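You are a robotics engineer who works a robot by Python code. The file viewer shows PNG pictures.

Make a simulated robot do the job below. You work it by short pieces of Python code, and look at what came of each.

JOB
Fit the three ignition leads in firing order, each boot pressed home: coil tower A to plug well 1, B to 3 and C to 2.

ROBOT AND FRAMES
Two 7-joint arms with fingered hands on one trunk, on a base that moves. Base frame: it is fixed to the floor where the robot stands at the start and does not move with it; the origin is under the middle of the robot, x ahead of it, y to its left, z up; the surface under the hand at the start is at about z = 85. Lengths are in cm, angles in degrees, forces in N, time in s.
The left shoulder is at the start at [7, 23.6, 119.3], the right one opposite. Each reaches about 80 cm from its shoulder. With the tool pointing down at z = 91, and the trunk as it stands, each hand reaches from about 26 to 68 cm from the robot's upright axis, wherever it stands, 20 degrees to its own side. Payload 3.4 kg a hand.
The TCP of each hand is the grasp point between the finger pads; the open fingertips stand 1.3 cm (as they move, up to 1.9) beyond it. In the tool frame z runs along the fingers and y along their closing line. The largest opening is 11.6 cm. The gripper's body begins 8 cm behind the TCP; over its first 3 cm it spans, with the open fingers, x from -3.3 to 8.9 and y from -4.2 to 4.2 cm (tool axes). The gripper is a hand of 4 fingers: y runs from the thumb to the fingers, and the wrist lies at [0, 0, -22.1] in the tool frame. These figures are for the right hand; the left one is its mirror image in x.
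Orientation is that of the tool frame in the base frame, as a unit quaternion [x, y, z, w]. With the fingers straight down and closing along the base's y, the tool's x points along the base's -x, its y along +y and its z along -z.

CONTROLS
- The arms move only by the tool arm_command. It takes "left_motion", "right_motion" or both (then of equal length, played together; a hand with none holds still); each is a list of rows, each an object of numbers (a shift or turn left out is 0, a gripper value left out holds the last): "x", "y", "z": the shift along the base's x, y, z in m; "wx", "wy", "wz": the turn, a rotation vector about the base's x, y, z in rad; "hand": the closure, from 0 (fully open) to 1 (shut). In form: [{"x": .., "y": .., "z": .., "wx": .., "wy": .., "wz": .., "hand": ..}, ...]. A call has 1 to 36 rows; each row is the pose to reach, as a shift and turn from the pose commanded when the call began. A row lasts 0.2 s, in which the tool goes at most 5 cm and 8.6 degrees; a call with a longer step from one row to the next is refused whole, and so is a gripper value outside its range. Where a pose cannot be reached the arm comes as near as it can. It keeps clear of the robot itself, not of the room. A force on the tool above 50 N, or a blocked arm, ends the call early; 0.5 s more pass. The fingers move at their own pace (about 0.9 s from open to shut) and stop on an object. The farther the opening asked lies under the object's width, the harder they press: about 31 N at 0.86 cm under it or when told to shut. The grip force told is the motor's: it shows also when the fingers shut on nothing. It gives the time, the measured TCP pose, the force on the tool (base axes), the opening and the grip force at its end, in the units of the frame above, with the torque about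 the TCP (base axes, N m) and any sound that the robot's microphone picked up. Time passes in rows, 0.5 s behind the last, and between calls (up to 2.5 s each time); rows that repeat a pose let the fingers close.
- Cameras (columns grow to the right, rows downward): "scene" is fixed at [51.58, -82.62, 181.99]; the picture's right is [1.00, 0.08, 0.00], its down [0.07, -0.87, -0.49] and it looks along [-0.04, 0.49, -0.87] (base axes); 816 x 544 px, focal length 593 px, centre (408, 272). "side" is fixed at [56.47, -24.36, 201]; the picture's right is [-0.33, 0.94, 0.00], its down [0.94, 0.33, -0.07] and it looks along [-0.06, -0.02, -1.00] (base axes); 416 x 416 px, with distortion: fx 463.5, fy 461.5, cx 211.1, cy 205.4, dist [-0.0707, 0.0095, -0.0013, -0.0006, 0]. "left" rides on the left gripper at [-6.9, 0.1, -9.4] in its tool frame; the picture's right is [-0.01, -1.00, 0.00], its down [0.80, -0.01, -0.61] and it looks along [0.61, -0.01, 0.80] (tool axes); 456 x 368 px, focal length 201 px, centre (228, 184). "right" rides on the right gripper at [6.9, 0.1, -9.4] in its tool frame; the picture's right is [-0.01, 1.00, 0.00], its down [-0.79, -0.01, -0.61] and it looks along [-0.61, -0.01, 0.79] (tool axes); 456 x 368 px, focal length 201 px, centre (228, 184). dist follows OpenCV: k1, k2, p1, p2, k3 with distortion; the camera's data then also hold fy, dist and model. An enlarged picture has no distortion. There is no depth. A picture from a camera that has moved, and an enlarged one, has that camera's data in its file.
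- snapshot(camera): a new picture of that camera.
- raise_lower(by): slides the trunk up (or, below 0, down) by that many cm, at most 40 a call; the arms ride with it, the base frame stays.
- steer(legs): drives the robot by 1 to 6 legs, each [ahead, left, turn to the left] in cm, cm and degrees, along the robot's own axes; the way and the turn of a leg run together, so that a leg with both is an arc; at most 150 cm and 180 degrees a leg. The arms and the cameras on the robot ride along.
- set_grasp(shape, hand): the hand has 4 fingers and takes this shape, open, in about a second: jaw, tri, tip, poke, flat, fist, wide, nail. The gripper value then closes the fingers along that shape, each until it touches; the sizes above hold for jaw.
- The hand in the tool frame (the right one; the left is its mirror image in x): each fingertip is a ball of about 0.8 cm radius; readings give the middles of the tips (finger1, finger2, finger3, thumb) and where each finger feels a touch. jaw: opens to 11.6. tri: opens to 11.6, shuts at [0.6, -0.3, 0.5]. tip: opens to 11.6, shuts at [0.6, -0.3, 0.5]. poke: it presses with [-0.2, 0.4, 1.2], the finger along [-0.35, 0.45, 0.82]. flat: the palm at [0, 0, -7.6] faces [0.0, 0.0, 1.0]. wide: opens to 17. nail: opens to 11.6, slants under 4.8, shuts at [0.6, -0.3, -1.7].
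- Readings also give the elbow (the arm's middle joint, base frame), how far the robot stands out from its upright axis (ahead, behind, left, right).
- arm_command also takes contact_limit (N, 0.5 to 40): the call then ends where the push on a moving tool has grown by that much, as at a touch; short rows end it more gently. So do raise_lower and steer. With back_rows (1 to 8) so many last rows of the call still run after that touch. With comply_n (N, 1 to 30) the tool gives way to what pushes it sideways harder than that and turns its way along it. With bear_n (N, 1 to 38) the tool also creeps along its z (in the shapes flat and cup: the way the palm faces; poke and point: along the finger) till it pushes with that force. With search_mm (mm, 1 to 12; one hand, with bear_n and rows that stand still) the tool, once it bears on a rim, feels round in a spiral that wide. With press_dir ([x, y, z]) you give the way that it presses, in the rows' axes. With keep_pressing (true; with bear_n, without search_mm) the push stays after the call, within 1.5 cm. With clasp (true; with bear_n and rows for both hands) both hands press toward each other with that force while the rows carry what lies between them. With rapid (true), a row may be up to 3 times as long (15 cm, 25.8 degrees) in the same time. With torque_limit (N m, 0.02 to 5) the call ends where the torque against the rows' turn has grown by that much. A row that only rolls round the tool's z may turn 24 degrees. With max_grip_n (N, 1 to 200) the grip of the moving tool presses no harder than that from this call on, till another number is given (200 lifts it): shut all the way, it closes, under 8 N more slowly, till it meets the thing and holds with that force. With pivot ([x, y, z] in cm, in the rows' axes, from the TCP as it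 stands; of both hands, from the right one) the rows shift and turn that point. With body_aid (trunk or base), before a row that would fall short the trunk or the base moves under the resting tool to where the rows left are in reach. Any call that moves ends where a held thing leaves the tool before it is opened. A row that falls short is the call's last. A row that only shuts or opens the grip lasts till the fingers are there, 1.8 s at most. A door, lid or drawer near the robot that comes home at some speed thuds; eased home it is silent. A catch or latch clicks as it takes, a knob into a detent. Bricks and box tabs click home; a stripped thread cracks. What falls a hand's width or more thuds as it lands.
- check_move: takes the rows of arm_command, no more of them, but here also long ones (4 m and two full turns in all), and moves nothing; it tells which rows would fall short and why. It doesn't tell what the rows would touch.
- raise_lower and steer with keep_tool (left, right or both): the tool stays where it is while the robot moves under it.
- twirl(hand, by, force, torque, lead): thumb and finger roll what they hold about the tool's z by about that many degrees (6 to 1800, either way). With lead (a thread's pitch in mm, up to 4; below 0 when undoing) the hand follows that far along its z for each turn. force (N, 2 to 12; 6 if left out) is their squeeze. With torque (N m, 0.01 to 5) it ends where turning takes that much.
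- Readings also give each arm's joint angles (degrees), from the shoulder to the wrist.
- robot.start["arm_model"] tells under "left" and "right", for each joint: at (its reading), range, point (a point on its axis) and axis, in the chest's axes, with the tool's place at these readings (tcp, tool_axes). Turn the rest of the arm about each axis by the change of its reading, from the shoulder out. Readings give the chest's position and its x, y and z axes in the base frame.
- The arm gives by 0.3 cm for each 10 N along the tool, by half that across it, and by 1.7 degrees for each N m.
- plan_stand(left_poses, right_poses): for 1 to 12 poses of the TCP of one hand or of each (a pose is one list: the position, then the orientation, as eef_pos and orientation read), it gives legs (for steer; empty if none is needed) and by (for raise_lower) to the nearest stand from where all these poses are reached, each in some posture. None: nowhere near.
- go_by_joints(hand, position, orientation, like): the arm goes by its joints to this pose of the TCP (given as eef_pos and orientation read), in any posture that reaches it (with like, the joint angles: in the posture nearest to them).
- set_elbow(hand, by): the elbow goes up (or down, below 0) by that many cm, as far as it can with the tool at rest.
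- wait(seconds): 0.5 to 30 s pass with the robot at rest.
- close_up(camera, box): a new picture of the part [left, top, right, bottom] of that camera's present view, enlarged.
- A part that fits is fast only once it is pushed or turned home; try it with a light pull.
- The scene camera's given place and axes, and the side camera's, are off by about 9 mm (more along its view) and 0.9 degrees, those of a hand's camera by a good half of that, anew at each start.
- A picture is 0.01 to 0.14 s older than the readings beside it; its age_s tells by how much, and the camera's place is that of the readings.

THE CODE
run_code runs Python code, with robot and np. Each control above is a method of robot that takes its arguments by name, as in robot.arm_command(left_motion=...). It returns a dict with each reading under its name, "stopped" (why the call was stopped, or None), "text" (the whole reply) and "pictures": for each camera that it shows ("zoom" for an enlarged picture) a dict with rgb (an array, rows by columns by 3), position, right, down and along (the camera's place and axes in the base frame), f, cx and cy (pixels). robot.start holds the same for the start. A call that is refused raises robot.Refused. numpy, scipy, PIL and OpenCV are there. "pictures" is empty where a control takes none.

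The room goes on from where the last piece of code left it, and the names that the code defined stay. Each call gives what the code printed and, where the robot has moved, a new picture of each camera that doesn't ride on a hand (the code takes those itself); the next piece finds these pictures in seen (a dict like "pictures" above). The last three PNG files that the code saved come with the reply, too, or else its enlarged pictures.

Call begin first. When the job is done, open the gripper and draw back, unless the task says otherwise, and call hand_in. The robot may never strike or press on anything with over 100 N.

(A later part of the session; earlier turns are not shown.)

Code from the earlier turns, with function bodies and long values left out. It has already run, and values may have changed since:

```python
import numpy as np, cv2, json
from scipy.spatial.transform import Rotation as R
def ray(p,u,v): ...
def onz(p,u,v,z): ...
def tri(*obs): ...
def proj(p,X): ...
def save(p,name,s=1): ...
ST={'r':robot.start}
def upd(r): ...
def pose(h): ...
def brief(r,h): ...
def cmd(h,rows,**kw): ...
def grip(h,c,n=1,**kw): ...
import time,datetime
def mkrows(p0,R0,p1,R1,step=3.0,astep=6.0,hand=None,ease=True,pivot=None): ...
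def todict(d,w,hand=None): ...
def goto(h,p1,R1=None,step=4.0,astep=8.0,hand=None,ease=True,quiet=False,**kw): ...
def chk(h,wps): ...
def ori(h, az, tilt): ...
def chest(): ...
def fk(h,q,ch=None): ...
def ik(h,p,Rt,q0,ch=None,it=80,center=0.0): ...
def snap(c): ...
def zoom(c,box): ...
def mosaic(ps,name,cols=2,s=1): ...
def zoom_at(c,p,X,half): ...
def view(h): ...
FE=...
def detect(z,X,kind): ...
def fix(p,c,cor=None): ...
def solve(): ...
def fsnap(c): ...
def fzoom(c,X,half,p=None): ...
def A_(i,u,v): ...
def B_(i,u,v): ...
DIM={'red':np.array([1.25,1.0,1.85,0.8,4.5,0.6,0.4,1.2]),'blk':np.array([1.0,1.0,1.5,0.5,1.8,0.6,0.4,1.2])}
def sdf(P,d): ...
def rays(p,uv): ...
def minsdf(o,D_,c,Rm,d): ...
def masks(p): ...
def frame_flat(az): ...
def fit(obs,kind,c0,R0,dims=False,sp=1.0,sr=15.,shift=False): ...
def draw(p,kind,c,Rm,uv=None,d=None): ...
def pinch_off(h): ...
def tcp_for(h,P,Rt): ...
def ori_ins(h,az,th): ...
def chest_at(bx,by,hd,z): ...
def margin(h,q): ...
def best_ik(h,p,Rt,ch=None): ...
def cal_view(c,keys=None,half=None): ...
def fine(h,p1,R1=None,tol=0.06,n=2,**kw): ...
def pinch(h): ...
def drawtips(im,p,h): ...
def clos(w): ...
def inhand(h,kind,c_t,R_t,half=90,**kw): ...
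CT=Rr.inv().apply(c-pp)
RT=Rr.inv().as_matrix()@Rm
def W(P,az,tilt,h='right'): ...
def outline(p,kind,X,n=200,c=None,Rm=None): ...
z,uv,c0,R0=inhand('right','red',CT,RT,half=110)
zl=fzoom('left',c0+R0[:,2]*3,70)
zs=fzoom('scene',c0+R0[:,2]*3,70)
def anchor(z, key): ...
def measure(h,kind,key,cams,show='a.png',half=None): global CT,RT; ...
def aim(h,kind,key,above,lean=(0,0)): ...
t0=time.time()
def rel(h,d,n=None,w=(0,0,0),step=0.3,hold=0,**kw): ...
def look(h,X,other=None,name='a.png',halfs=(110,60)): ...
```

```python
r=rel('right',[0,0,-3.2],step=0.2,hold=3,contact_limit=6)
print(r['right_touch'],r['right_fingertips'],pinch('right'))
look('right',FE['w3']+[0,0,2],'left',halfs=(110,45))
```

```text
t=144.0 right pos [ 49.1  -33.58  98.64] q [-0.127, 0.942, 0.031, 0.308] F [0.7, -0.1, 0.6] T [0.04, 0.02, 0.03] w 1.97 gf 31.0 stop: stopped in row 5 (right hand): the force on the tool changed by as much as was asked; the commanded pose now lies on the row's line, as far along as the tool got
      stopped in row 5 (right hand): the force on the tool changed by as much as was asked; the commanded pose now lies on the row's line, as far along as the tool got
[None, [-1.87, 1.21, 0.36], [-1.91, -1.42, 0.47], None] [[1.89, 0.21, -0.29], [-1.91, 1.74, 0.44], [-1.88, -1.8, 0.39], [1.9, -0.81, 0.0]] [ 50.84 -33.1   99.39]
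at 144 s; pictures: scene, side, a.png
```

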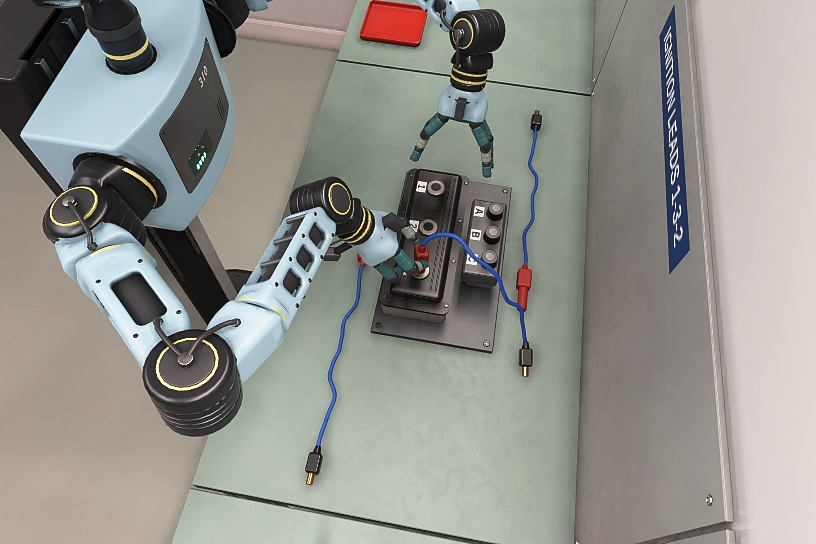

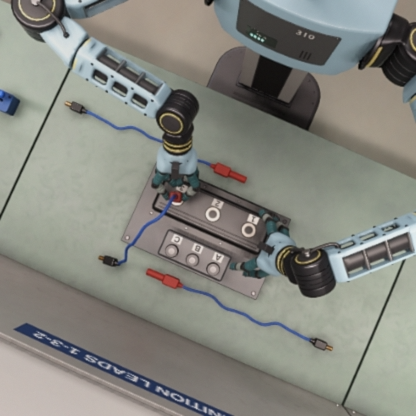

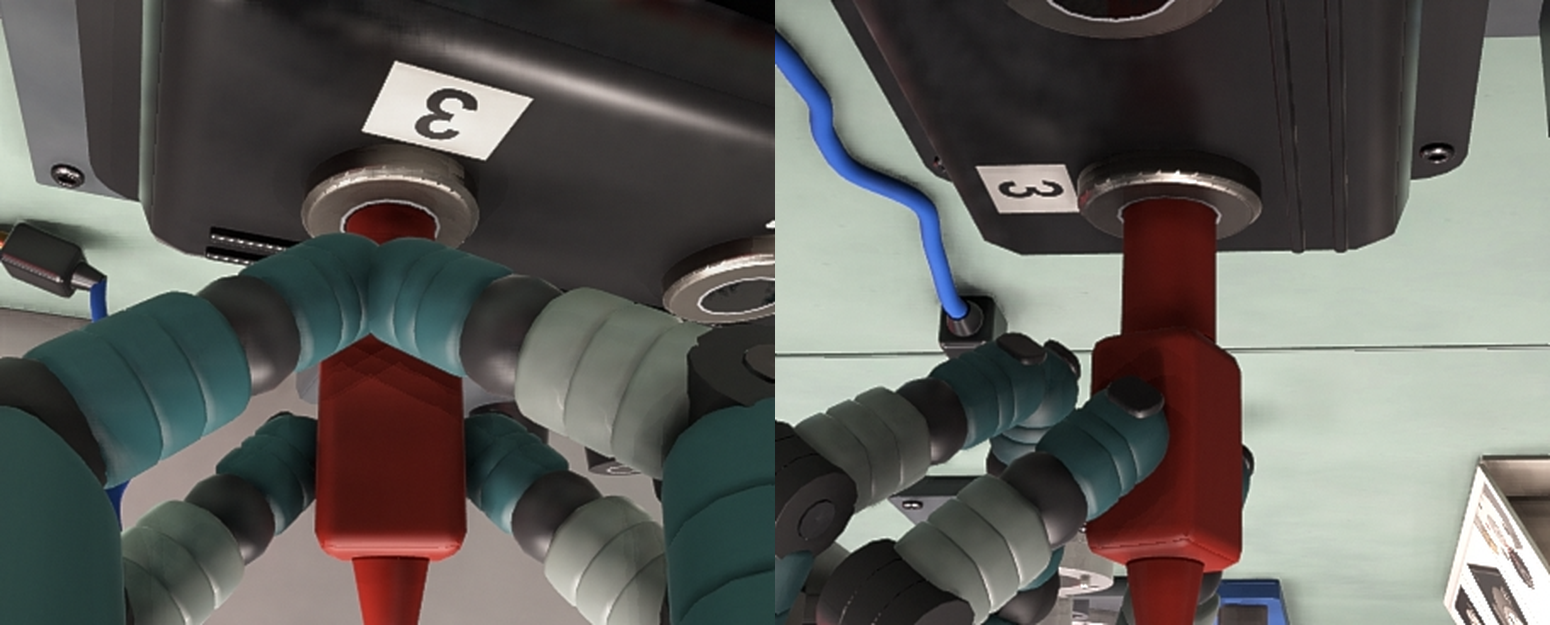

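```python
for i in range(4):
    r=rel('right',[0,0,-0.2],n=2,hold=3)
    if r['stopped'] or r['right_mean force'][2]>22:break
print(r['right_touch'],r['right_fingertips'],pinch('right'))
_=look('right',FE['w3']+[0,0,2],'left',halfs=(110,45))
```

```text
t=147.6 right pos [ 49.1  -33.58  98.62] q [-0.126, 0.942, 0.031, 0.31] F [-0.3, -0.5, 3.8] T [0.03, -0.04, 0.0] w 1.97 gf 31.2 stop: None
      right_mean force: [-0.08, 0.08, 3.15]
t=148.8 right pos [ 49.08 -33.6   98.4 ] q [-0.126, 0.941, 0.03, 0.312] F [0.6, 0.4, 3.4] T [0.01, -0.01, 0.01] w 1.97 gf 31.3 stop: None
      right_mean force: [-0.13, -0.38, 4.63]
t=150.0 right pos [ 49.08 -33.73  98.19] q [-0.126, 0.941, 0.03, 0.312] F [0.1, 0.0, 4.5] T [0.02, -0.06, 0.03] w 1.97 gf 30.8 stop: None
      right_mean force: [0.38, -0.01, 4.19]
t=151.2 right pos [ 49.23 -33.6   97.95] q [-0.126, 0.941, 0.03, 0.312] F [-1.5, 0.0, 5.8] T [0.02, -0.07, -0.01] w 1.97 gf 30.6 stop: None
      right_mean force: [-0.11, -0.6, 4.63]
[None, [-1.9, 1.22, 0.4], [-1.92, -1.37, 0.33], None] [[1.89, 0.21, -0.29], [-1.91, 1.74, 0.44], [-1.88, -1.8, 0.39], [1.9, -0.81, 0.0]] [ 50.96 -33.12  98.72]
at 152 s; pictures: scene, side, a.png
```

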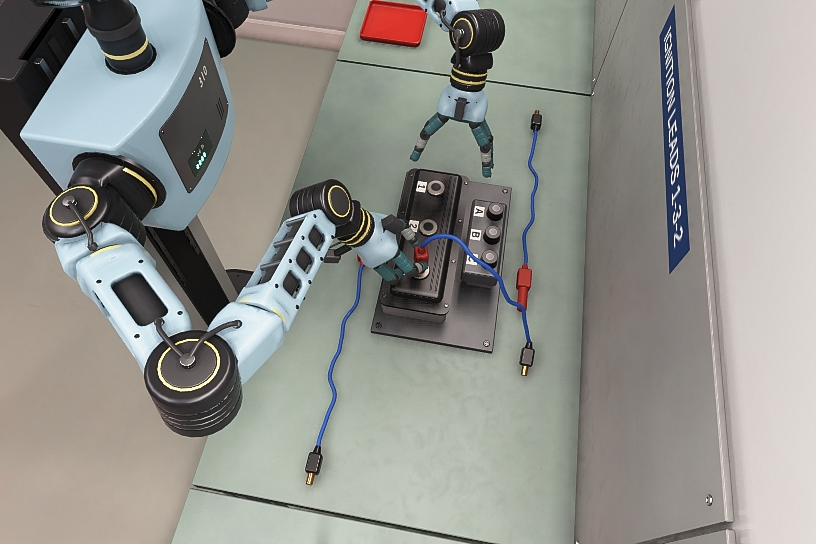

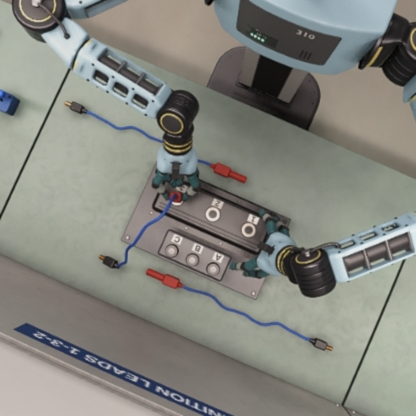

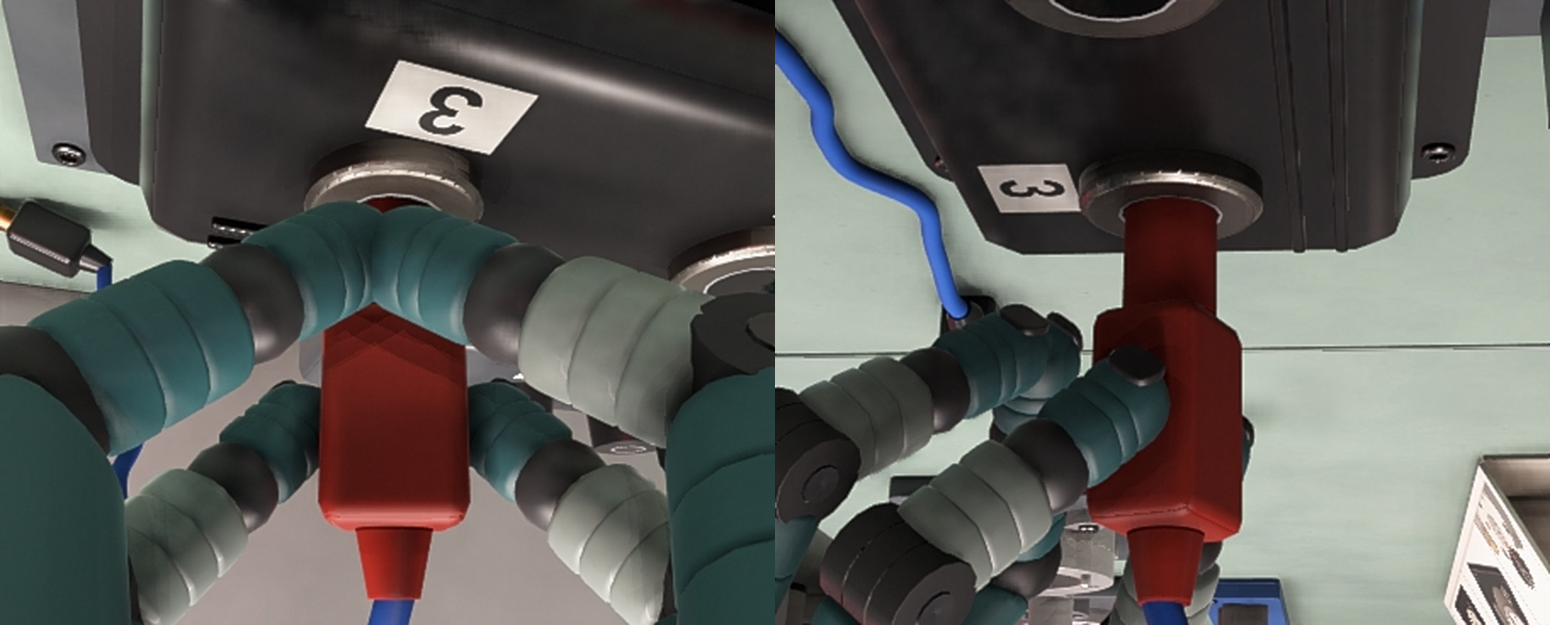

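```python
for i in range(12):
    r=rel('right',[0,0,-0.2],n=2,hold=3)
    if r['stopped'] or r['right_mean force'][2]>20 or r['right_touch'][0] or r['right_touch'][3] or 'click' in r['text']:break
print(r['text'],pinch('right'))
_=look('right',FE['w3']+[0,0,2],'left',halfs=(110,45))
```

```text
t=154.8 right pos [ 49.03 -33.6   97.99] q [-0.127, 0.941, 0.031, 0.313] F [-0.3, -0.3, 7.7] T [0.08, -0.08, 0.0] w 1.98 gf 31.0 stop: None
      right_mean force: [-0.15, -0.33, 8.42]
t=155.9 right pos [ 49.19 -33.53  97.92] q [-0.125, 0.94, 0.03, 0.315] F [-0.5, -1.0, 10.8] T [0.06, -0.18, -0.02] w 1.98 gf 31.4 stop: None
      right_mean force: [-0.27, -0.44, 10.77]
t=157.0 right pos [ 49.19 -33.53  97.88] q [-0.127, 0.94, 0.031, 0.315] F [0.0, -0.3, 13.3] T [0.05, -0.2, -0.05] w 1.98 gf 31.1 stop: None
      right_mean force: [0.02, -0.59, 12.52]
t=158.2 right pos [ 49.1  -33.56  97.67] q [-0.126, 0.94, 0.031, 0.315] F [0.5, -0.6, 15.7] T [0.07, -0.29, -0.02] w 1.98 gf 31.1 stop: None
      right_mean force: [0.91, -0.34, 15.94]
t=159.3 right pos [ 49.13 -33.67  97.68] q [-0.126, 0.939, 0.031, 0.318] F [1.1, -0.9, 19.8] T [0.04, -0.3, 0.01] w 2.01 gf 31.0 stop: None
      right_mean force: [0.99, -0.94, 19.2]
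t=160.4 right pos [ 49.13 -33.57  97.22] q [-0.126, 0.94, 0.03, 0.315] F [0.9, -1.4, 13.0] T [0.03, -0.19, 0.02] w 2.01 gf 31.0 stop: None
      right_mean force: [1.04, -0.45, 13.49]
t=161.5 right pos [ 49.11 -33.64  97.08] q [-0.126, 0.94, 0.03, 0.315] F [0.4, -0.2, 13.3] T [0.03, -0.21, 0.0] w 2.01 gf 31.4 stop: None
      right_mean force: [0.15, -0.44, 13.4]
t=162.7 right pos [ 49.2  -33.58  96.9 ] q [-0.126, 0.94, 0.03, 0.315] F [0.1, -0.6, 13.2] T [0.04, -0.2, -0.02] w 2.01 gf 31.3 stop: None
      right_mean force: [0.16, -0.79, 13.55]
t=163.8 right pos [ 49.22 -33.59  96.61] q [-0.125, 0.94, 0.03, 0.315] F [0.0, -1.9, 15.3] T [0.09, -0.21, -0.05] w 2.01 gf 30.9 stop: None
      right_mean force: [0.39, -2.04, 14.48]
t=164.9 right pos [ 49.18 -33.59  96.43] q [-0.126, 0.94, 0.03, 0.315] F [0.8, -1.4, 14.4] T [0.0, -0.21, 0.0] w 2.01 gf 30.8 stop: None
      right_mean force: [0.94, -1.51, 14.15]
t=166.0 right pos [ 49.09 -33.76  96.2 ] q [-0.125, 0.94, 0.03, 0.316] F [0.8, -1.7, 13.3] T [0.01, -0.23, -0.02] w 2.01 gf 31.4 stop: None
      right_mean force: [1.1, -1.17, 13.5]
t=167.2 right pos [ 49.1  -33.6   96.08] q [-0.126, 0.94, 0.03, 0.315] F [1.2, -1.4, 15.8] T [0.01, -0.15, -0.02] w 2.01 gf 31.3 stop: None
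      right_mean force: [1.02, -1.29, 15.49]
time: 167.2
left_eef_pos: [54.73, -13.29, 101.01]
left_orientation: [-0.631, 0.746, -0.138, -0.166]
left_force: [-0.6, 0.0, 0.0]
left_mean force: [-0.3, 0.0, 0.3]
left_ft_torque: [0.0, -0.03, -0.01]
left_width: 11.59
left_finger_force: 0.0
left_shape: jaw
left_fingertips: [[-1.91, 6.57, 0.48], [1.92, 6.66, 0.49], [1.87, -6.71, 0.54], [-1.9, -6.6, 0.48]]
left_joint angles: [99.4, 44.5, -99.9, 90.6, -63.2, 71.4, 35.8]
left_elbow: [34.48, 17.15, 122.38]
right_eef_pos: [49.1, -33.6, 96.08]
right_orientation: [-0.126, 0.94, 0.03, 0.315]
right_force: [1.2, -1.4, 15.8]
right_mean force: [1.02, -1.29, 15.49]
right_ft_torque: [0.01, -0.15, -0.02]
right_width: 2.01
right_finger_force: 31.3
right_shape: jaw
right_fingertips: [[1.89, 0.21, -0.29], [-1.91, 1.7, 0.24], [-1.88, -1.8, 0.39], [1.81, -0.77, -0.05]]
right_touch: [-, [-1.85, 1.13, 0.31], [-1.82, -1.41, 0.42], -]
right_joint angles: [94.5, 47.2, -106.4, 130.7, -133.3, 66.4, 166.0]
right_elbow: [27.62, -65.46, 120.18]
right joints allow a turn about the tool's z of: [50.0, -360.0]
trunk travel left (down, up): [-70.2, 23.8]
robot x, y, heading: [3.14, -21.38, -3.9]
stands out: [58.5, 26.3, 47.8, 48.6]
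chest position: [3.49, -21.64, 119.57]
chest axes: [[0.9975, -0.0707, -0.0012], [0.0707, 0.9975, -0.0002], [0.0013, 0.0001, 1.0]] [ 50.83 -33.12  96.86]
at 168 s; pictures: scene, side, a.png
```

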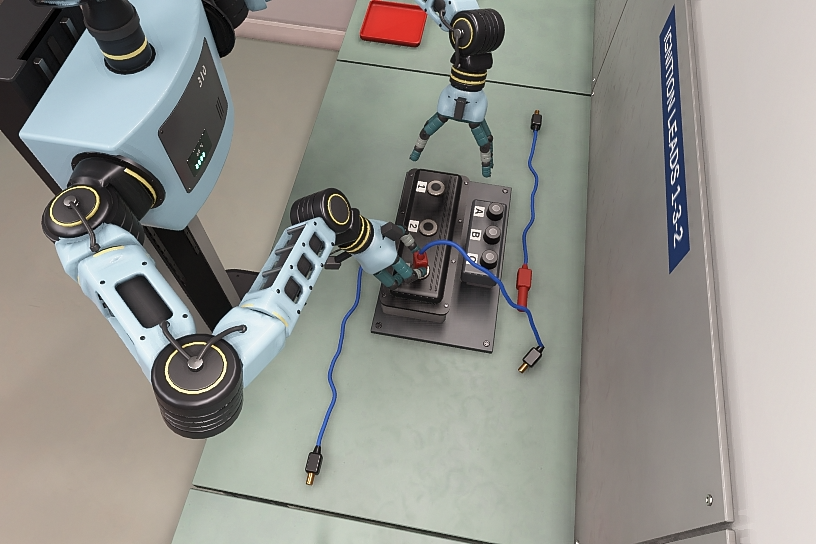

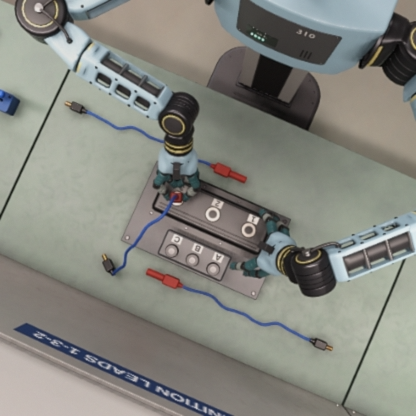

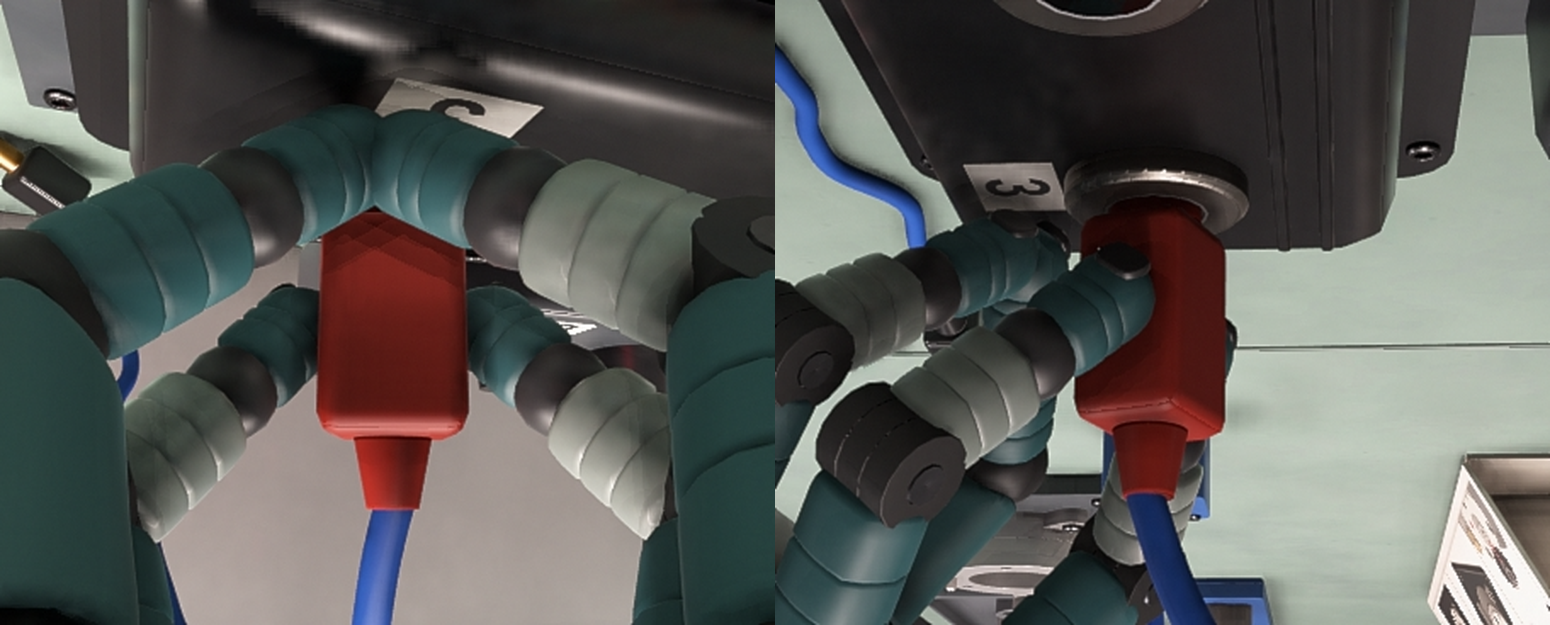

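```python
for i in range(8):
    r=rel('right',[0,0,-0.15],n=2,hold=3)
    if r['stopped'] or r['right_mean force'][2]>25 or r['right_touch'][0] or r['right_touch'][3] or 'click' in r['text']:break
print(r.keys());print(r['right_touch'],r['right_fingertips'],pinch('right'))
_=look('right',FE['w3']+[0,0,2],'left',halfs=(110,40))
```

```text
t=170.7 right pos [ 49.1  -33.61  96.05] q [-0.126, 0.94, 0.03, 0.315] F [0.5, -0.7, 17.6] T [-0.04, -0.15, -0.01] w 2.04 gf 31.2 stop: None
      right_mean force: [-0.35, -1.38, 17.99]
t=172.1 right pos [ 49.08 -33.6   96.04] q [-0.126, 0.94, 0.029, 0.316] F [1.0, -3.9, 20.1] T [-0.07, -0.1, -0.01] w 2.04 gf 31.6 stop: None
      right_mean force: [0.89, -3.14, 20.43]
t=173.3 right pos [ 49.07 -33.73  95.99] q [-0.126, 0.94, 0.029, 0.316] F [1.9, -2.1, 25.8] T [-0.08, -0.06, 0.02] w 2.04 gf 30.8 stop: None
      right_mean force: [1.4, -2.41, 25.47]
dict_keys(['stopped', 'text', 'time', 'left_eef_pos', 'left_orientation', 'left_force', 'left_mean force', 'left_ft_torque', 'left_width', 'left_finger_force', 'left_shape', 'left_fingertips', 'left_joint angles', 'left_elbow', 'right_eef_pos', 'right_orientation', 'right_force', 'right_mean force', 'right_ft_torque', 'right_width', 'right_finger_force', 'right_shape', 'right_fingertips', 'right_touch', 'right_joint angles', 'right_elbow', "right joints allow a turn about the tool's z of", 'trunk travel left (down, up)', 'robot x, y, heading', 'stands out', 'chest position', 'chest axes', 'pictures'])
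[None, [-1.88, 1.23, 0.21], [-1.91, -1.49, 0.37], None] [[1.98, 0.21, -0.23], [-1.91, 1.7, 0.24], [-1.88, -1.8, 0.39], [1.8, -0.64, -0.18]] [ 50.79 -33.25  96.77]
at 174 s; pictures: scene, side, a.png
```

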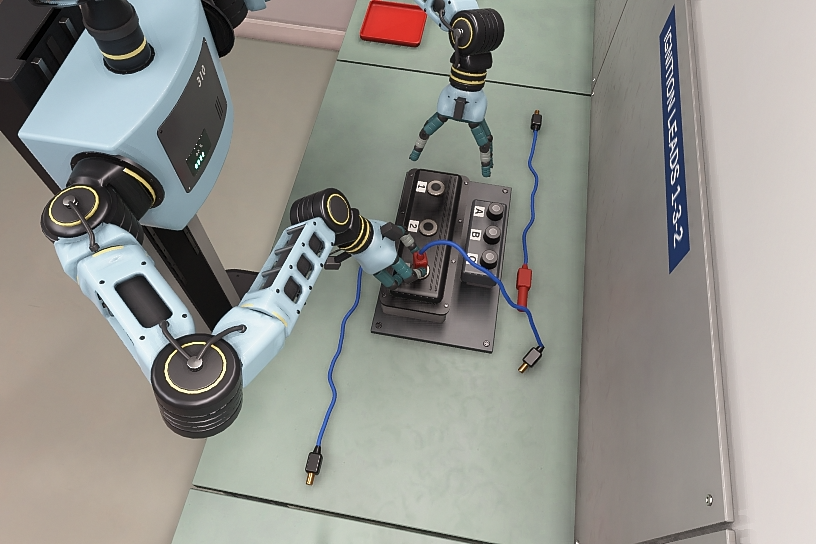

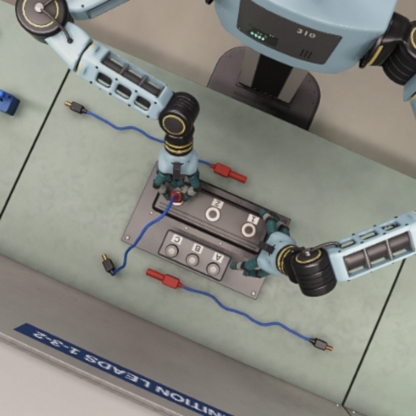

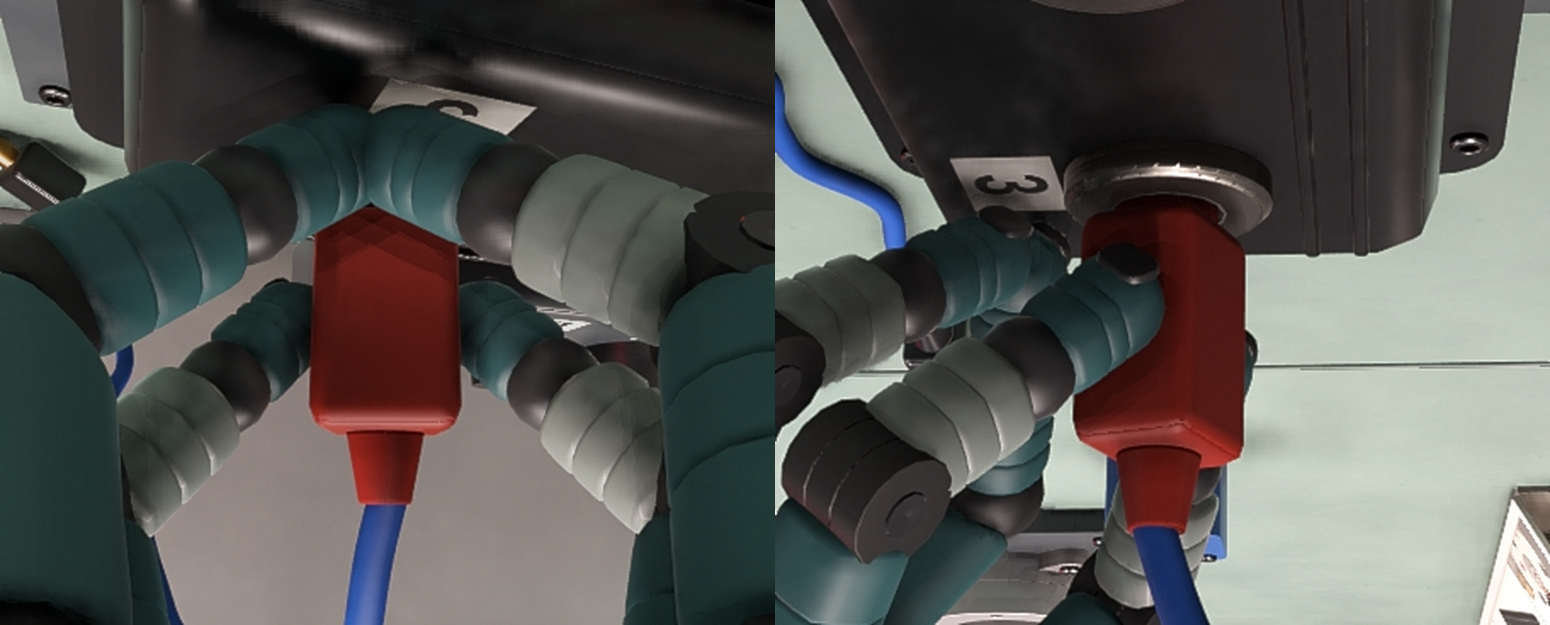

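```python
r=rel('right',[0,0,0.7],n=3,hold=2)
r=grip('right',clos(3.8),2);brief(r,'right')
Rt=ori('right',195,-20)
fine('right',tcp_for('right',[50.84,-33.2,97.35],Rt),Rt,step=1,astep=4)
r=cmd('right',[{'hand':clos(w)} for w in (3.0,2.5,2.0,1.5,1.1,1.1,1.1)]);brief(r,'right');print(r['right_touch'],r['right_mean force'])
_=look('right',FE['w3']+[0,0,2],'left',halfs=(110,40))
```

```text
t=176.9 right pos [ 49.09 -33.72  96.04] q [-0.127, 0.941, 0.03, 0.312] F [0.7, 0.0, 8.6] T [0.03, -0.12, -0.03] w 2.03 gf 31.4 stop: None
      right_mean force: [1.02, -0.48, 10.4]
t=179.5 right pos [ 49.13 -33.56  96.23] q [-0.125, 0.941, 0.032, 0.313] F [0.0, 0.7, 4.4] T [0.01, -0.08, 0.03] w 2.87 gf 0.1 stop: None
t=182.2 right pos [ 49.03 -33.7   97.07] q [-0.129, 0.977, 0.02, 0.171] F [-0.6, 0.0, 0.4] T [0.0, 0.01, 0.01] w 3.84 gf 0.0 stop: None
   err [ 0.06  0.   -0.05]
t=193.7 right pos [ 49.06 -33.69  97.03] q [-0.129, 0.977, 0.02, 0.171] F [1.4, 0.4, -0.9] T [0.04, 0.05, 0.02] w 2.19 gf 30.6 stop: None
[None, [-1.9, 1.24, 0.39], [-1.92, -1.39, 0.27], None] [0.42, -0.02, -0.91]
at 194 s; pictures: scene, side, a.png
```

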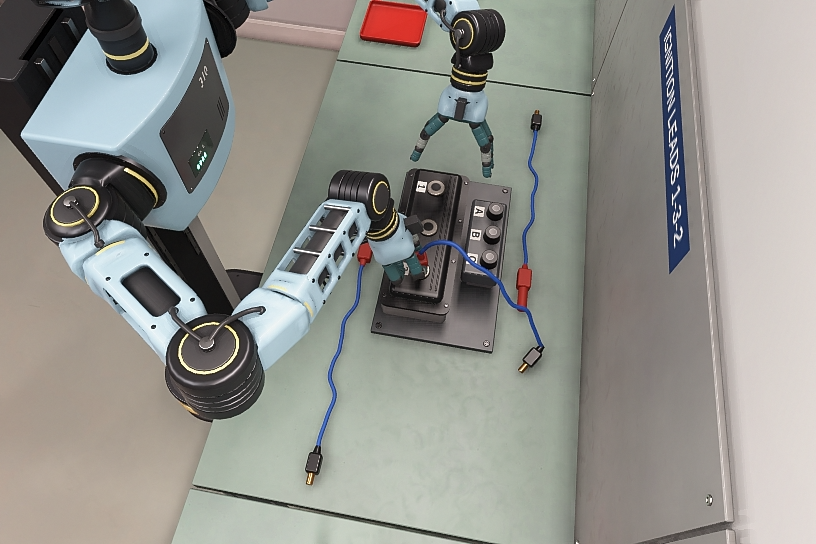

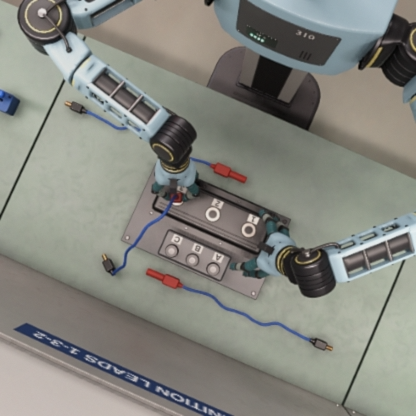

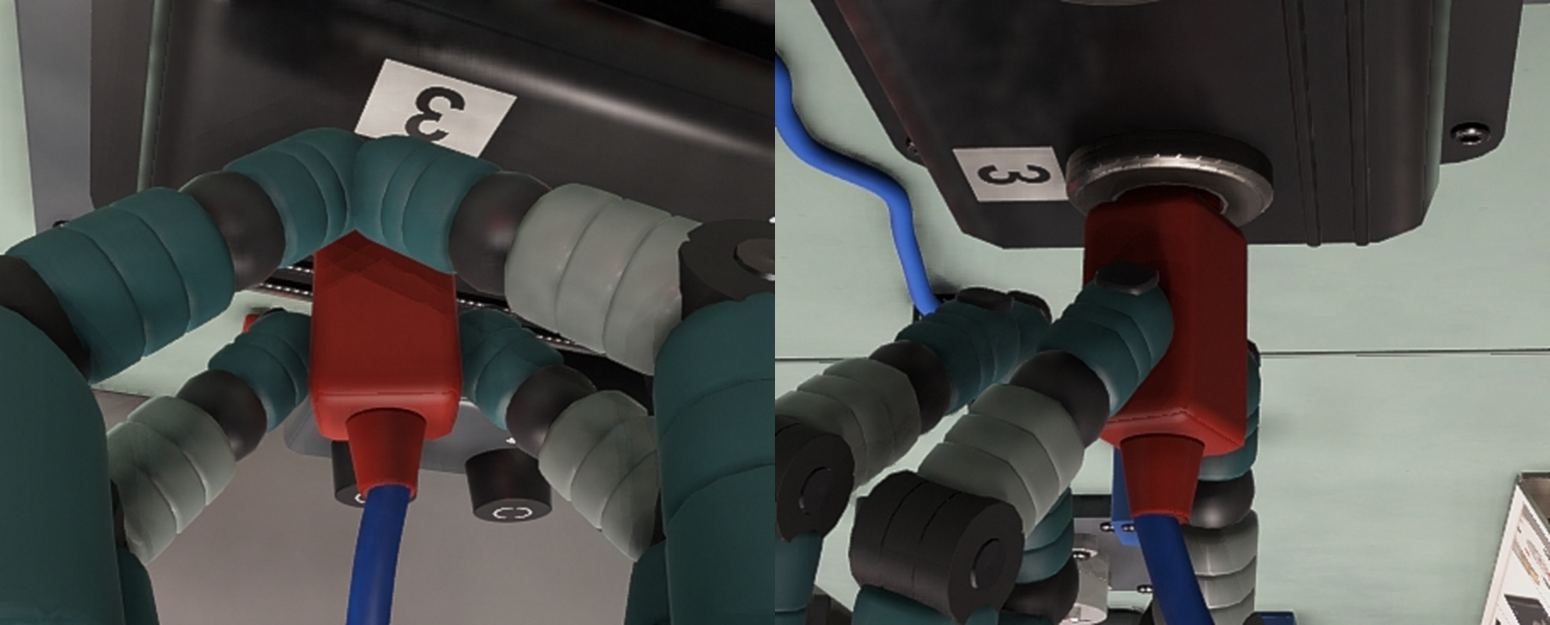

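```python
def press(h,dz=0.15,n=14,fmax=28,first=None):
    for i in range(n):
        r=cmd(h,[todict([0,0,-(first if(first and i==0) else dz)*s],[0,0,0]) for s in(.5,1,1,1,1)])
        extra=[l for l in r['text'].split('\n') if not l.startswith(('left','right','time','trunk','robot x','stands','chest'))]
        print('  pinch',pinch(h),'F',r[h+'_mean force'],'T',r[h+'_ft_torque'],'w',r[h+'_width'],extra or '')
        if r['stopped'] or r[h+'_mean force'][2]>fmax:break
    return r
r=press('right',first=0.3)
print(r['right_touch'],r['right_fingertips'])
_=look('right',FE['w3']+[0,0,2],'left',halfs=(110,40))
```

```text
pinch [ 50.94 -33.16  97.14] F [0.17, -0.43, 2.85] T [-0.01, -0.08, 0.02] w 2.19 
  pinch [ 50.94 -33.15  97.12] F [-0.07, -0.76, 5.77] T [0.03, -0.11, -0.05] w 2.19 
  pinch [ 50.88 -33.12  97.24] F [1.26, 0.59, 9.6] T [0.01, -0.19, -0.04] w 2.19 
  pinch [ 50.9  -33.14  97.22] F [1.01, 0.21, 12.52] T [0.06, -0.22, -0.01] w 2.19 
  pinch [ 50.9 -33.2  97.1] F [1.4, -0.5, 13.36] T [0.04, -0.22, -0.03] w 2.2 ['heard: snap']
  pinch [ 50.82 -33.22  97.05] F [0.76, -0.88, 13.12] T [0.06, -0.25, -0.03] w 2.2 
  pinch [ 50.89 -33.07  97.01] F [1.41, -1.43, 16.54] T [0.08, -0.28, -0.01] w 2.2 
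  pinch [ 50.88 -33.1   97.  ] F [2.64, 0.12, 17.38] T [0.11, -0.31, 0.0] w 2.2 
  pinch [ 50.91 -33.1   96.96] F [1.37, -0.34, 21.34] T [0.12, -0.35, -0.05] w 2.2 
  pinch [ 50.97 -33.14  96.93] F [0.32, -1.09, 23.94] T [0.1, -0.45, -0.03] w 2.23 
  pinch [ 50.98 -33.14  96.91] F [0.39, -0.74, 26.39] T [0.1, -0.45, -0.05] w 2.23 
  pinch [ 50.98 -33.07  96.77] F [3.55, -0.58, 30.15] T [0.11, -0.54, -0.02] w 2.28 
[None, [-1.94, 1.17, 0.37], [-1.94, -1.33, 0.26], None] [[1.93, 0.1, -0.31], [-1.89, 1.57, 0.34], [-1.89, -1.93, 0.31], [1.9, -0.93, -0.06]]
at 210 s; pictures: scene, side, a.png
```

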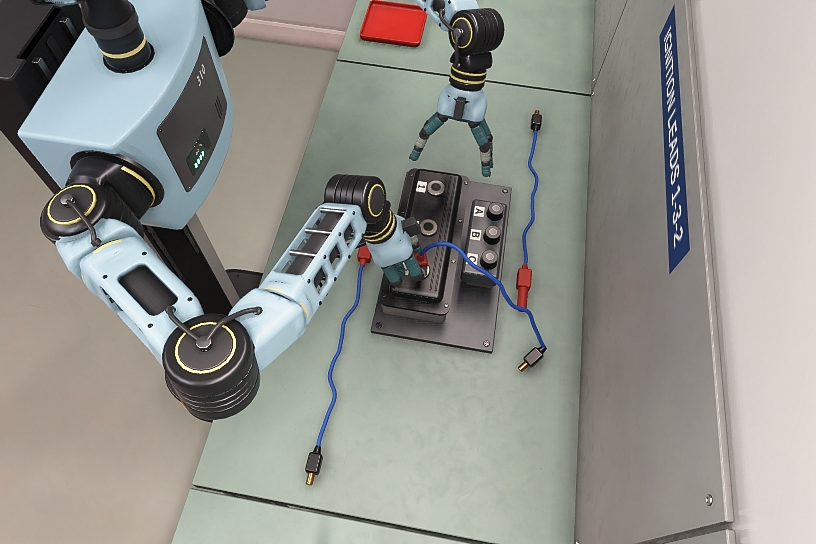

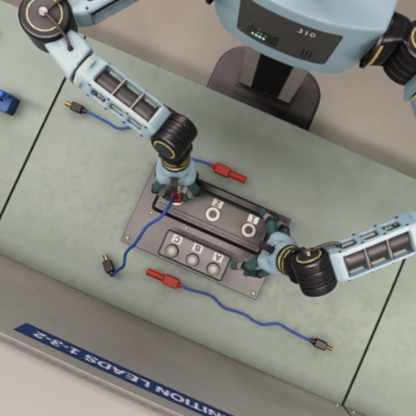

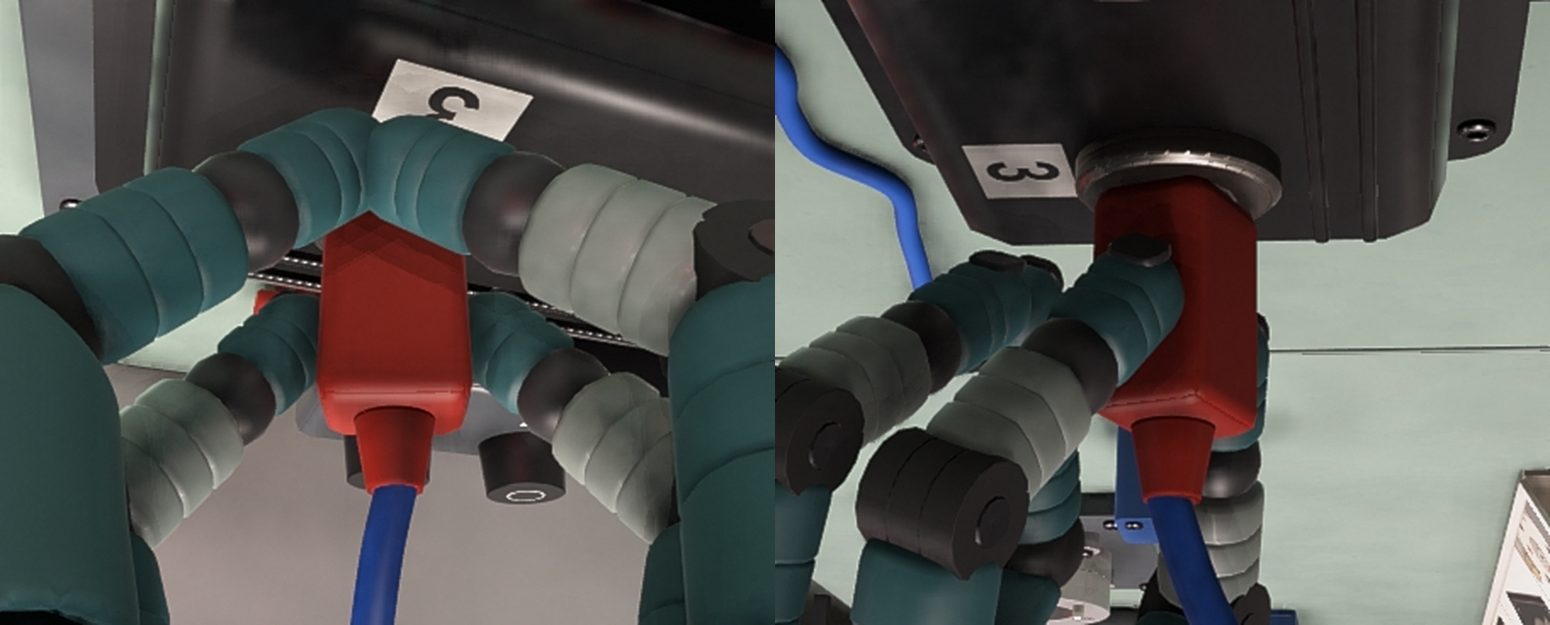

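```python
def unload(h,target=0.0,tol=1.5):
    for i in range(8):
        r=ST['r'];f=r.get(h+'_mean force',r[h+'_force'])[2]
        if abs(f-target)<tol:break
        dz=float(np.clip((f-target)/24,-0.5,0.7))
        r=cmd(h,[todict([0,0,dz*s],[0,0,0]) for s in(.5,1,1,1,1)])
        print('  pinch',pinch(h),'F',r[h+'_mean force'],[l for l in r['text'].split('\n') if l.startswith('heard')])
unload('right');unload('right',-5);unload('right',0)
r=grip('right',clos(4.2),3);brief(r,'right')
p0,R0=pose('right')
goto('right',p0-R0.apply([0,0,1])*3+np.array([-3,-0.8,0]),R0,step=1.5)
goto('right',[42,-40,106],ori('right',195,-20))
zl=fzoom('left',FE['w3']+[0,0,2.5],40);zr=fsnap('right')
uv=outline(zl,'red',FE['w3']+[0,0,2]);mosaic([zl,zr],'a.png',2,1.7)
```

```text
pinch [ 50.87 -33.17  96.9 ] F [1.7, -0.21, 16.72] []
  pinch [ 50.84 -33.15  97.02] F [1.69, -0.04, 2.43] []
  pinch [ 50.85 -33.17  97.04] F [0.08, 1.84, -1.08] []
  pinch [ 50.84 -33.18  97.06] F [0.8, 2.45, -3.55] []
  pinch [ 50.84 -33.16  97.04] F [2.42, 1.14, -1.36] []
t=219.5 right pos [ 49.06 -33.69  96.68] q [-0.13, 0.976, 0.021, 0.171] F [0.5, -0.1, -0.2] T [-0.01, -0.01, -0.01] w 4.25 gf 0.0 stop: None
t=221.0 right pos [ 45.03 -34.88  99.51] q [-0.13, 0.976, 0.021, 0.171] F [0.9, 0.7, -0.6] T [0.0, -0.01, 0.01] w 4.24 gf 0.0 stop: None
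   err [-0.04 -0.13  0.01] 0.0 deg joints [100.3, 47.7, -98.7, 129.0, -103.6, 75.9, 154.4]
t=222.2 right pos [ 41.99 -40.01 106.05] q [-0.13, 0.976, 0.022, 0.175] F [0.4, -0.3, 0.1] T [-0.01, 0.02, 0.02] w 4.24 gf 0.1 stop: None
   err [-0.01 -0.01  0.05] 0.4 deg joints [109.9, 62.0, -93.2, 136.1, -90.1, 81.7, 145.9]
at 222 s; pictures: scene, side, a.png
```

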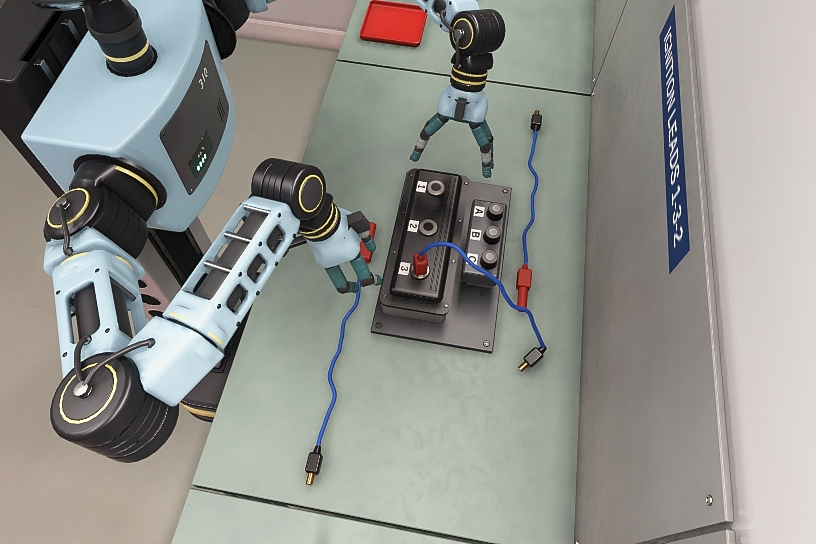

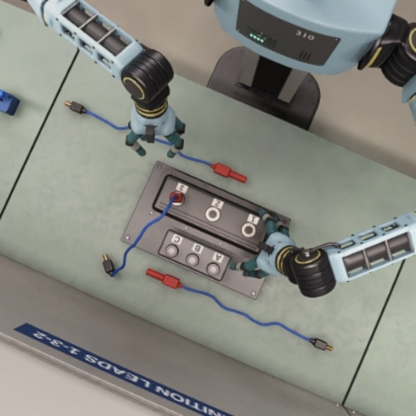

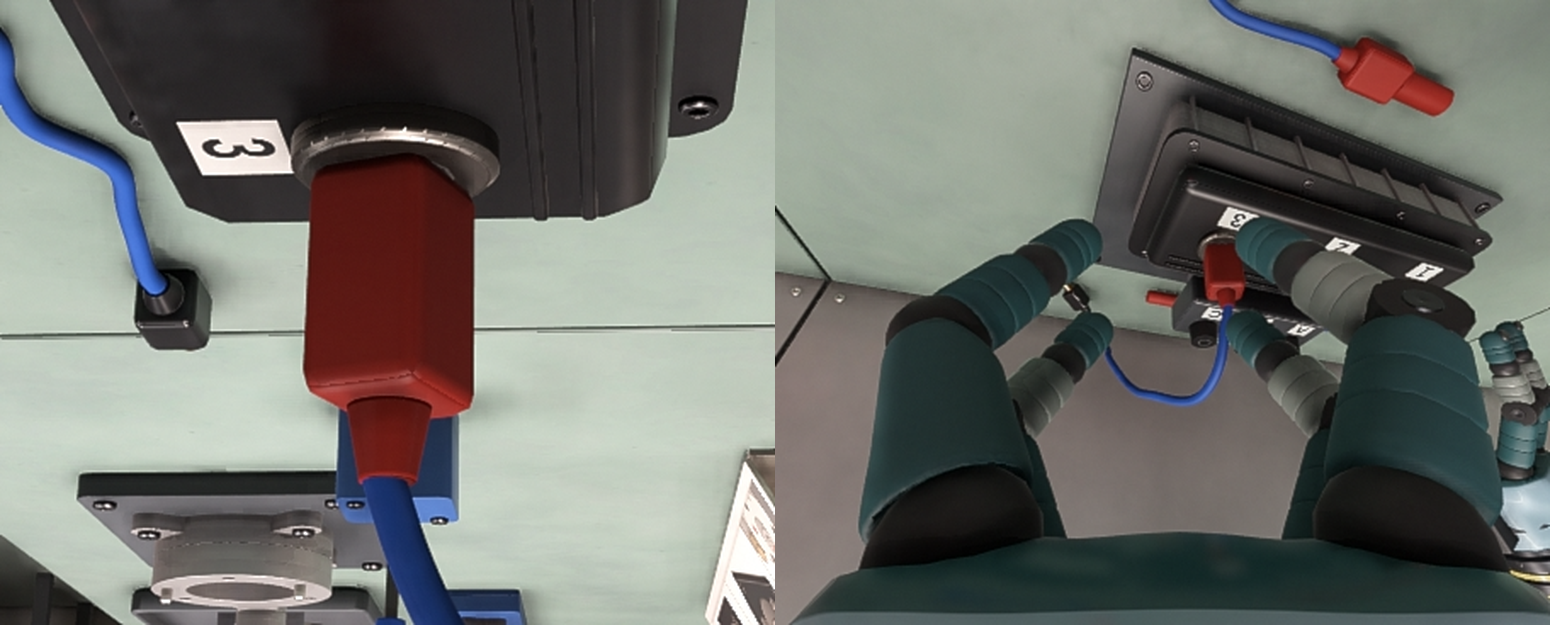

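```python
goto('left',[48,-2,110],ori('left',85,0))
goto('right',[46,-52,110],ori('right',-130,0))
X=np.array([68,-42,88])
a=fzoom('scene',X,75);b=fzoom('side',X,50)
mosaic([a,b],'a.png',2,1.2)
```

```text
t=224.6 left pos [ 47.9   -1.91 109.85] q [-0.673, 0.74, 0.0, -0.001] F [0.9, -0.7, 0.8] T [0.0, 0.02, 0.0] w 11.59 gf 0.1 stop: None
   err [-0.1   0.09 -0.15] 0.4 deg joints [118.8, 57.0, -101.5, 110.0, -71.0, 96.6, 51.2]
t=226.7 right pos [ 45.94 -52.04 109.87] q [-0.421, 0.907, 0.002, -0.001] F [0.4, 0.1, -0.3] T [-0.03, 0.01, 0.04] w 4.24 gf 0.1 stop: None
   err [-0.06 -0.04 -0.13] 0.3 deg joints [109.4, 61.3, -91.2, 105.3, -76.5, 102.7, 81.6]
at 227 s; pictures: scene, side, a.png
```

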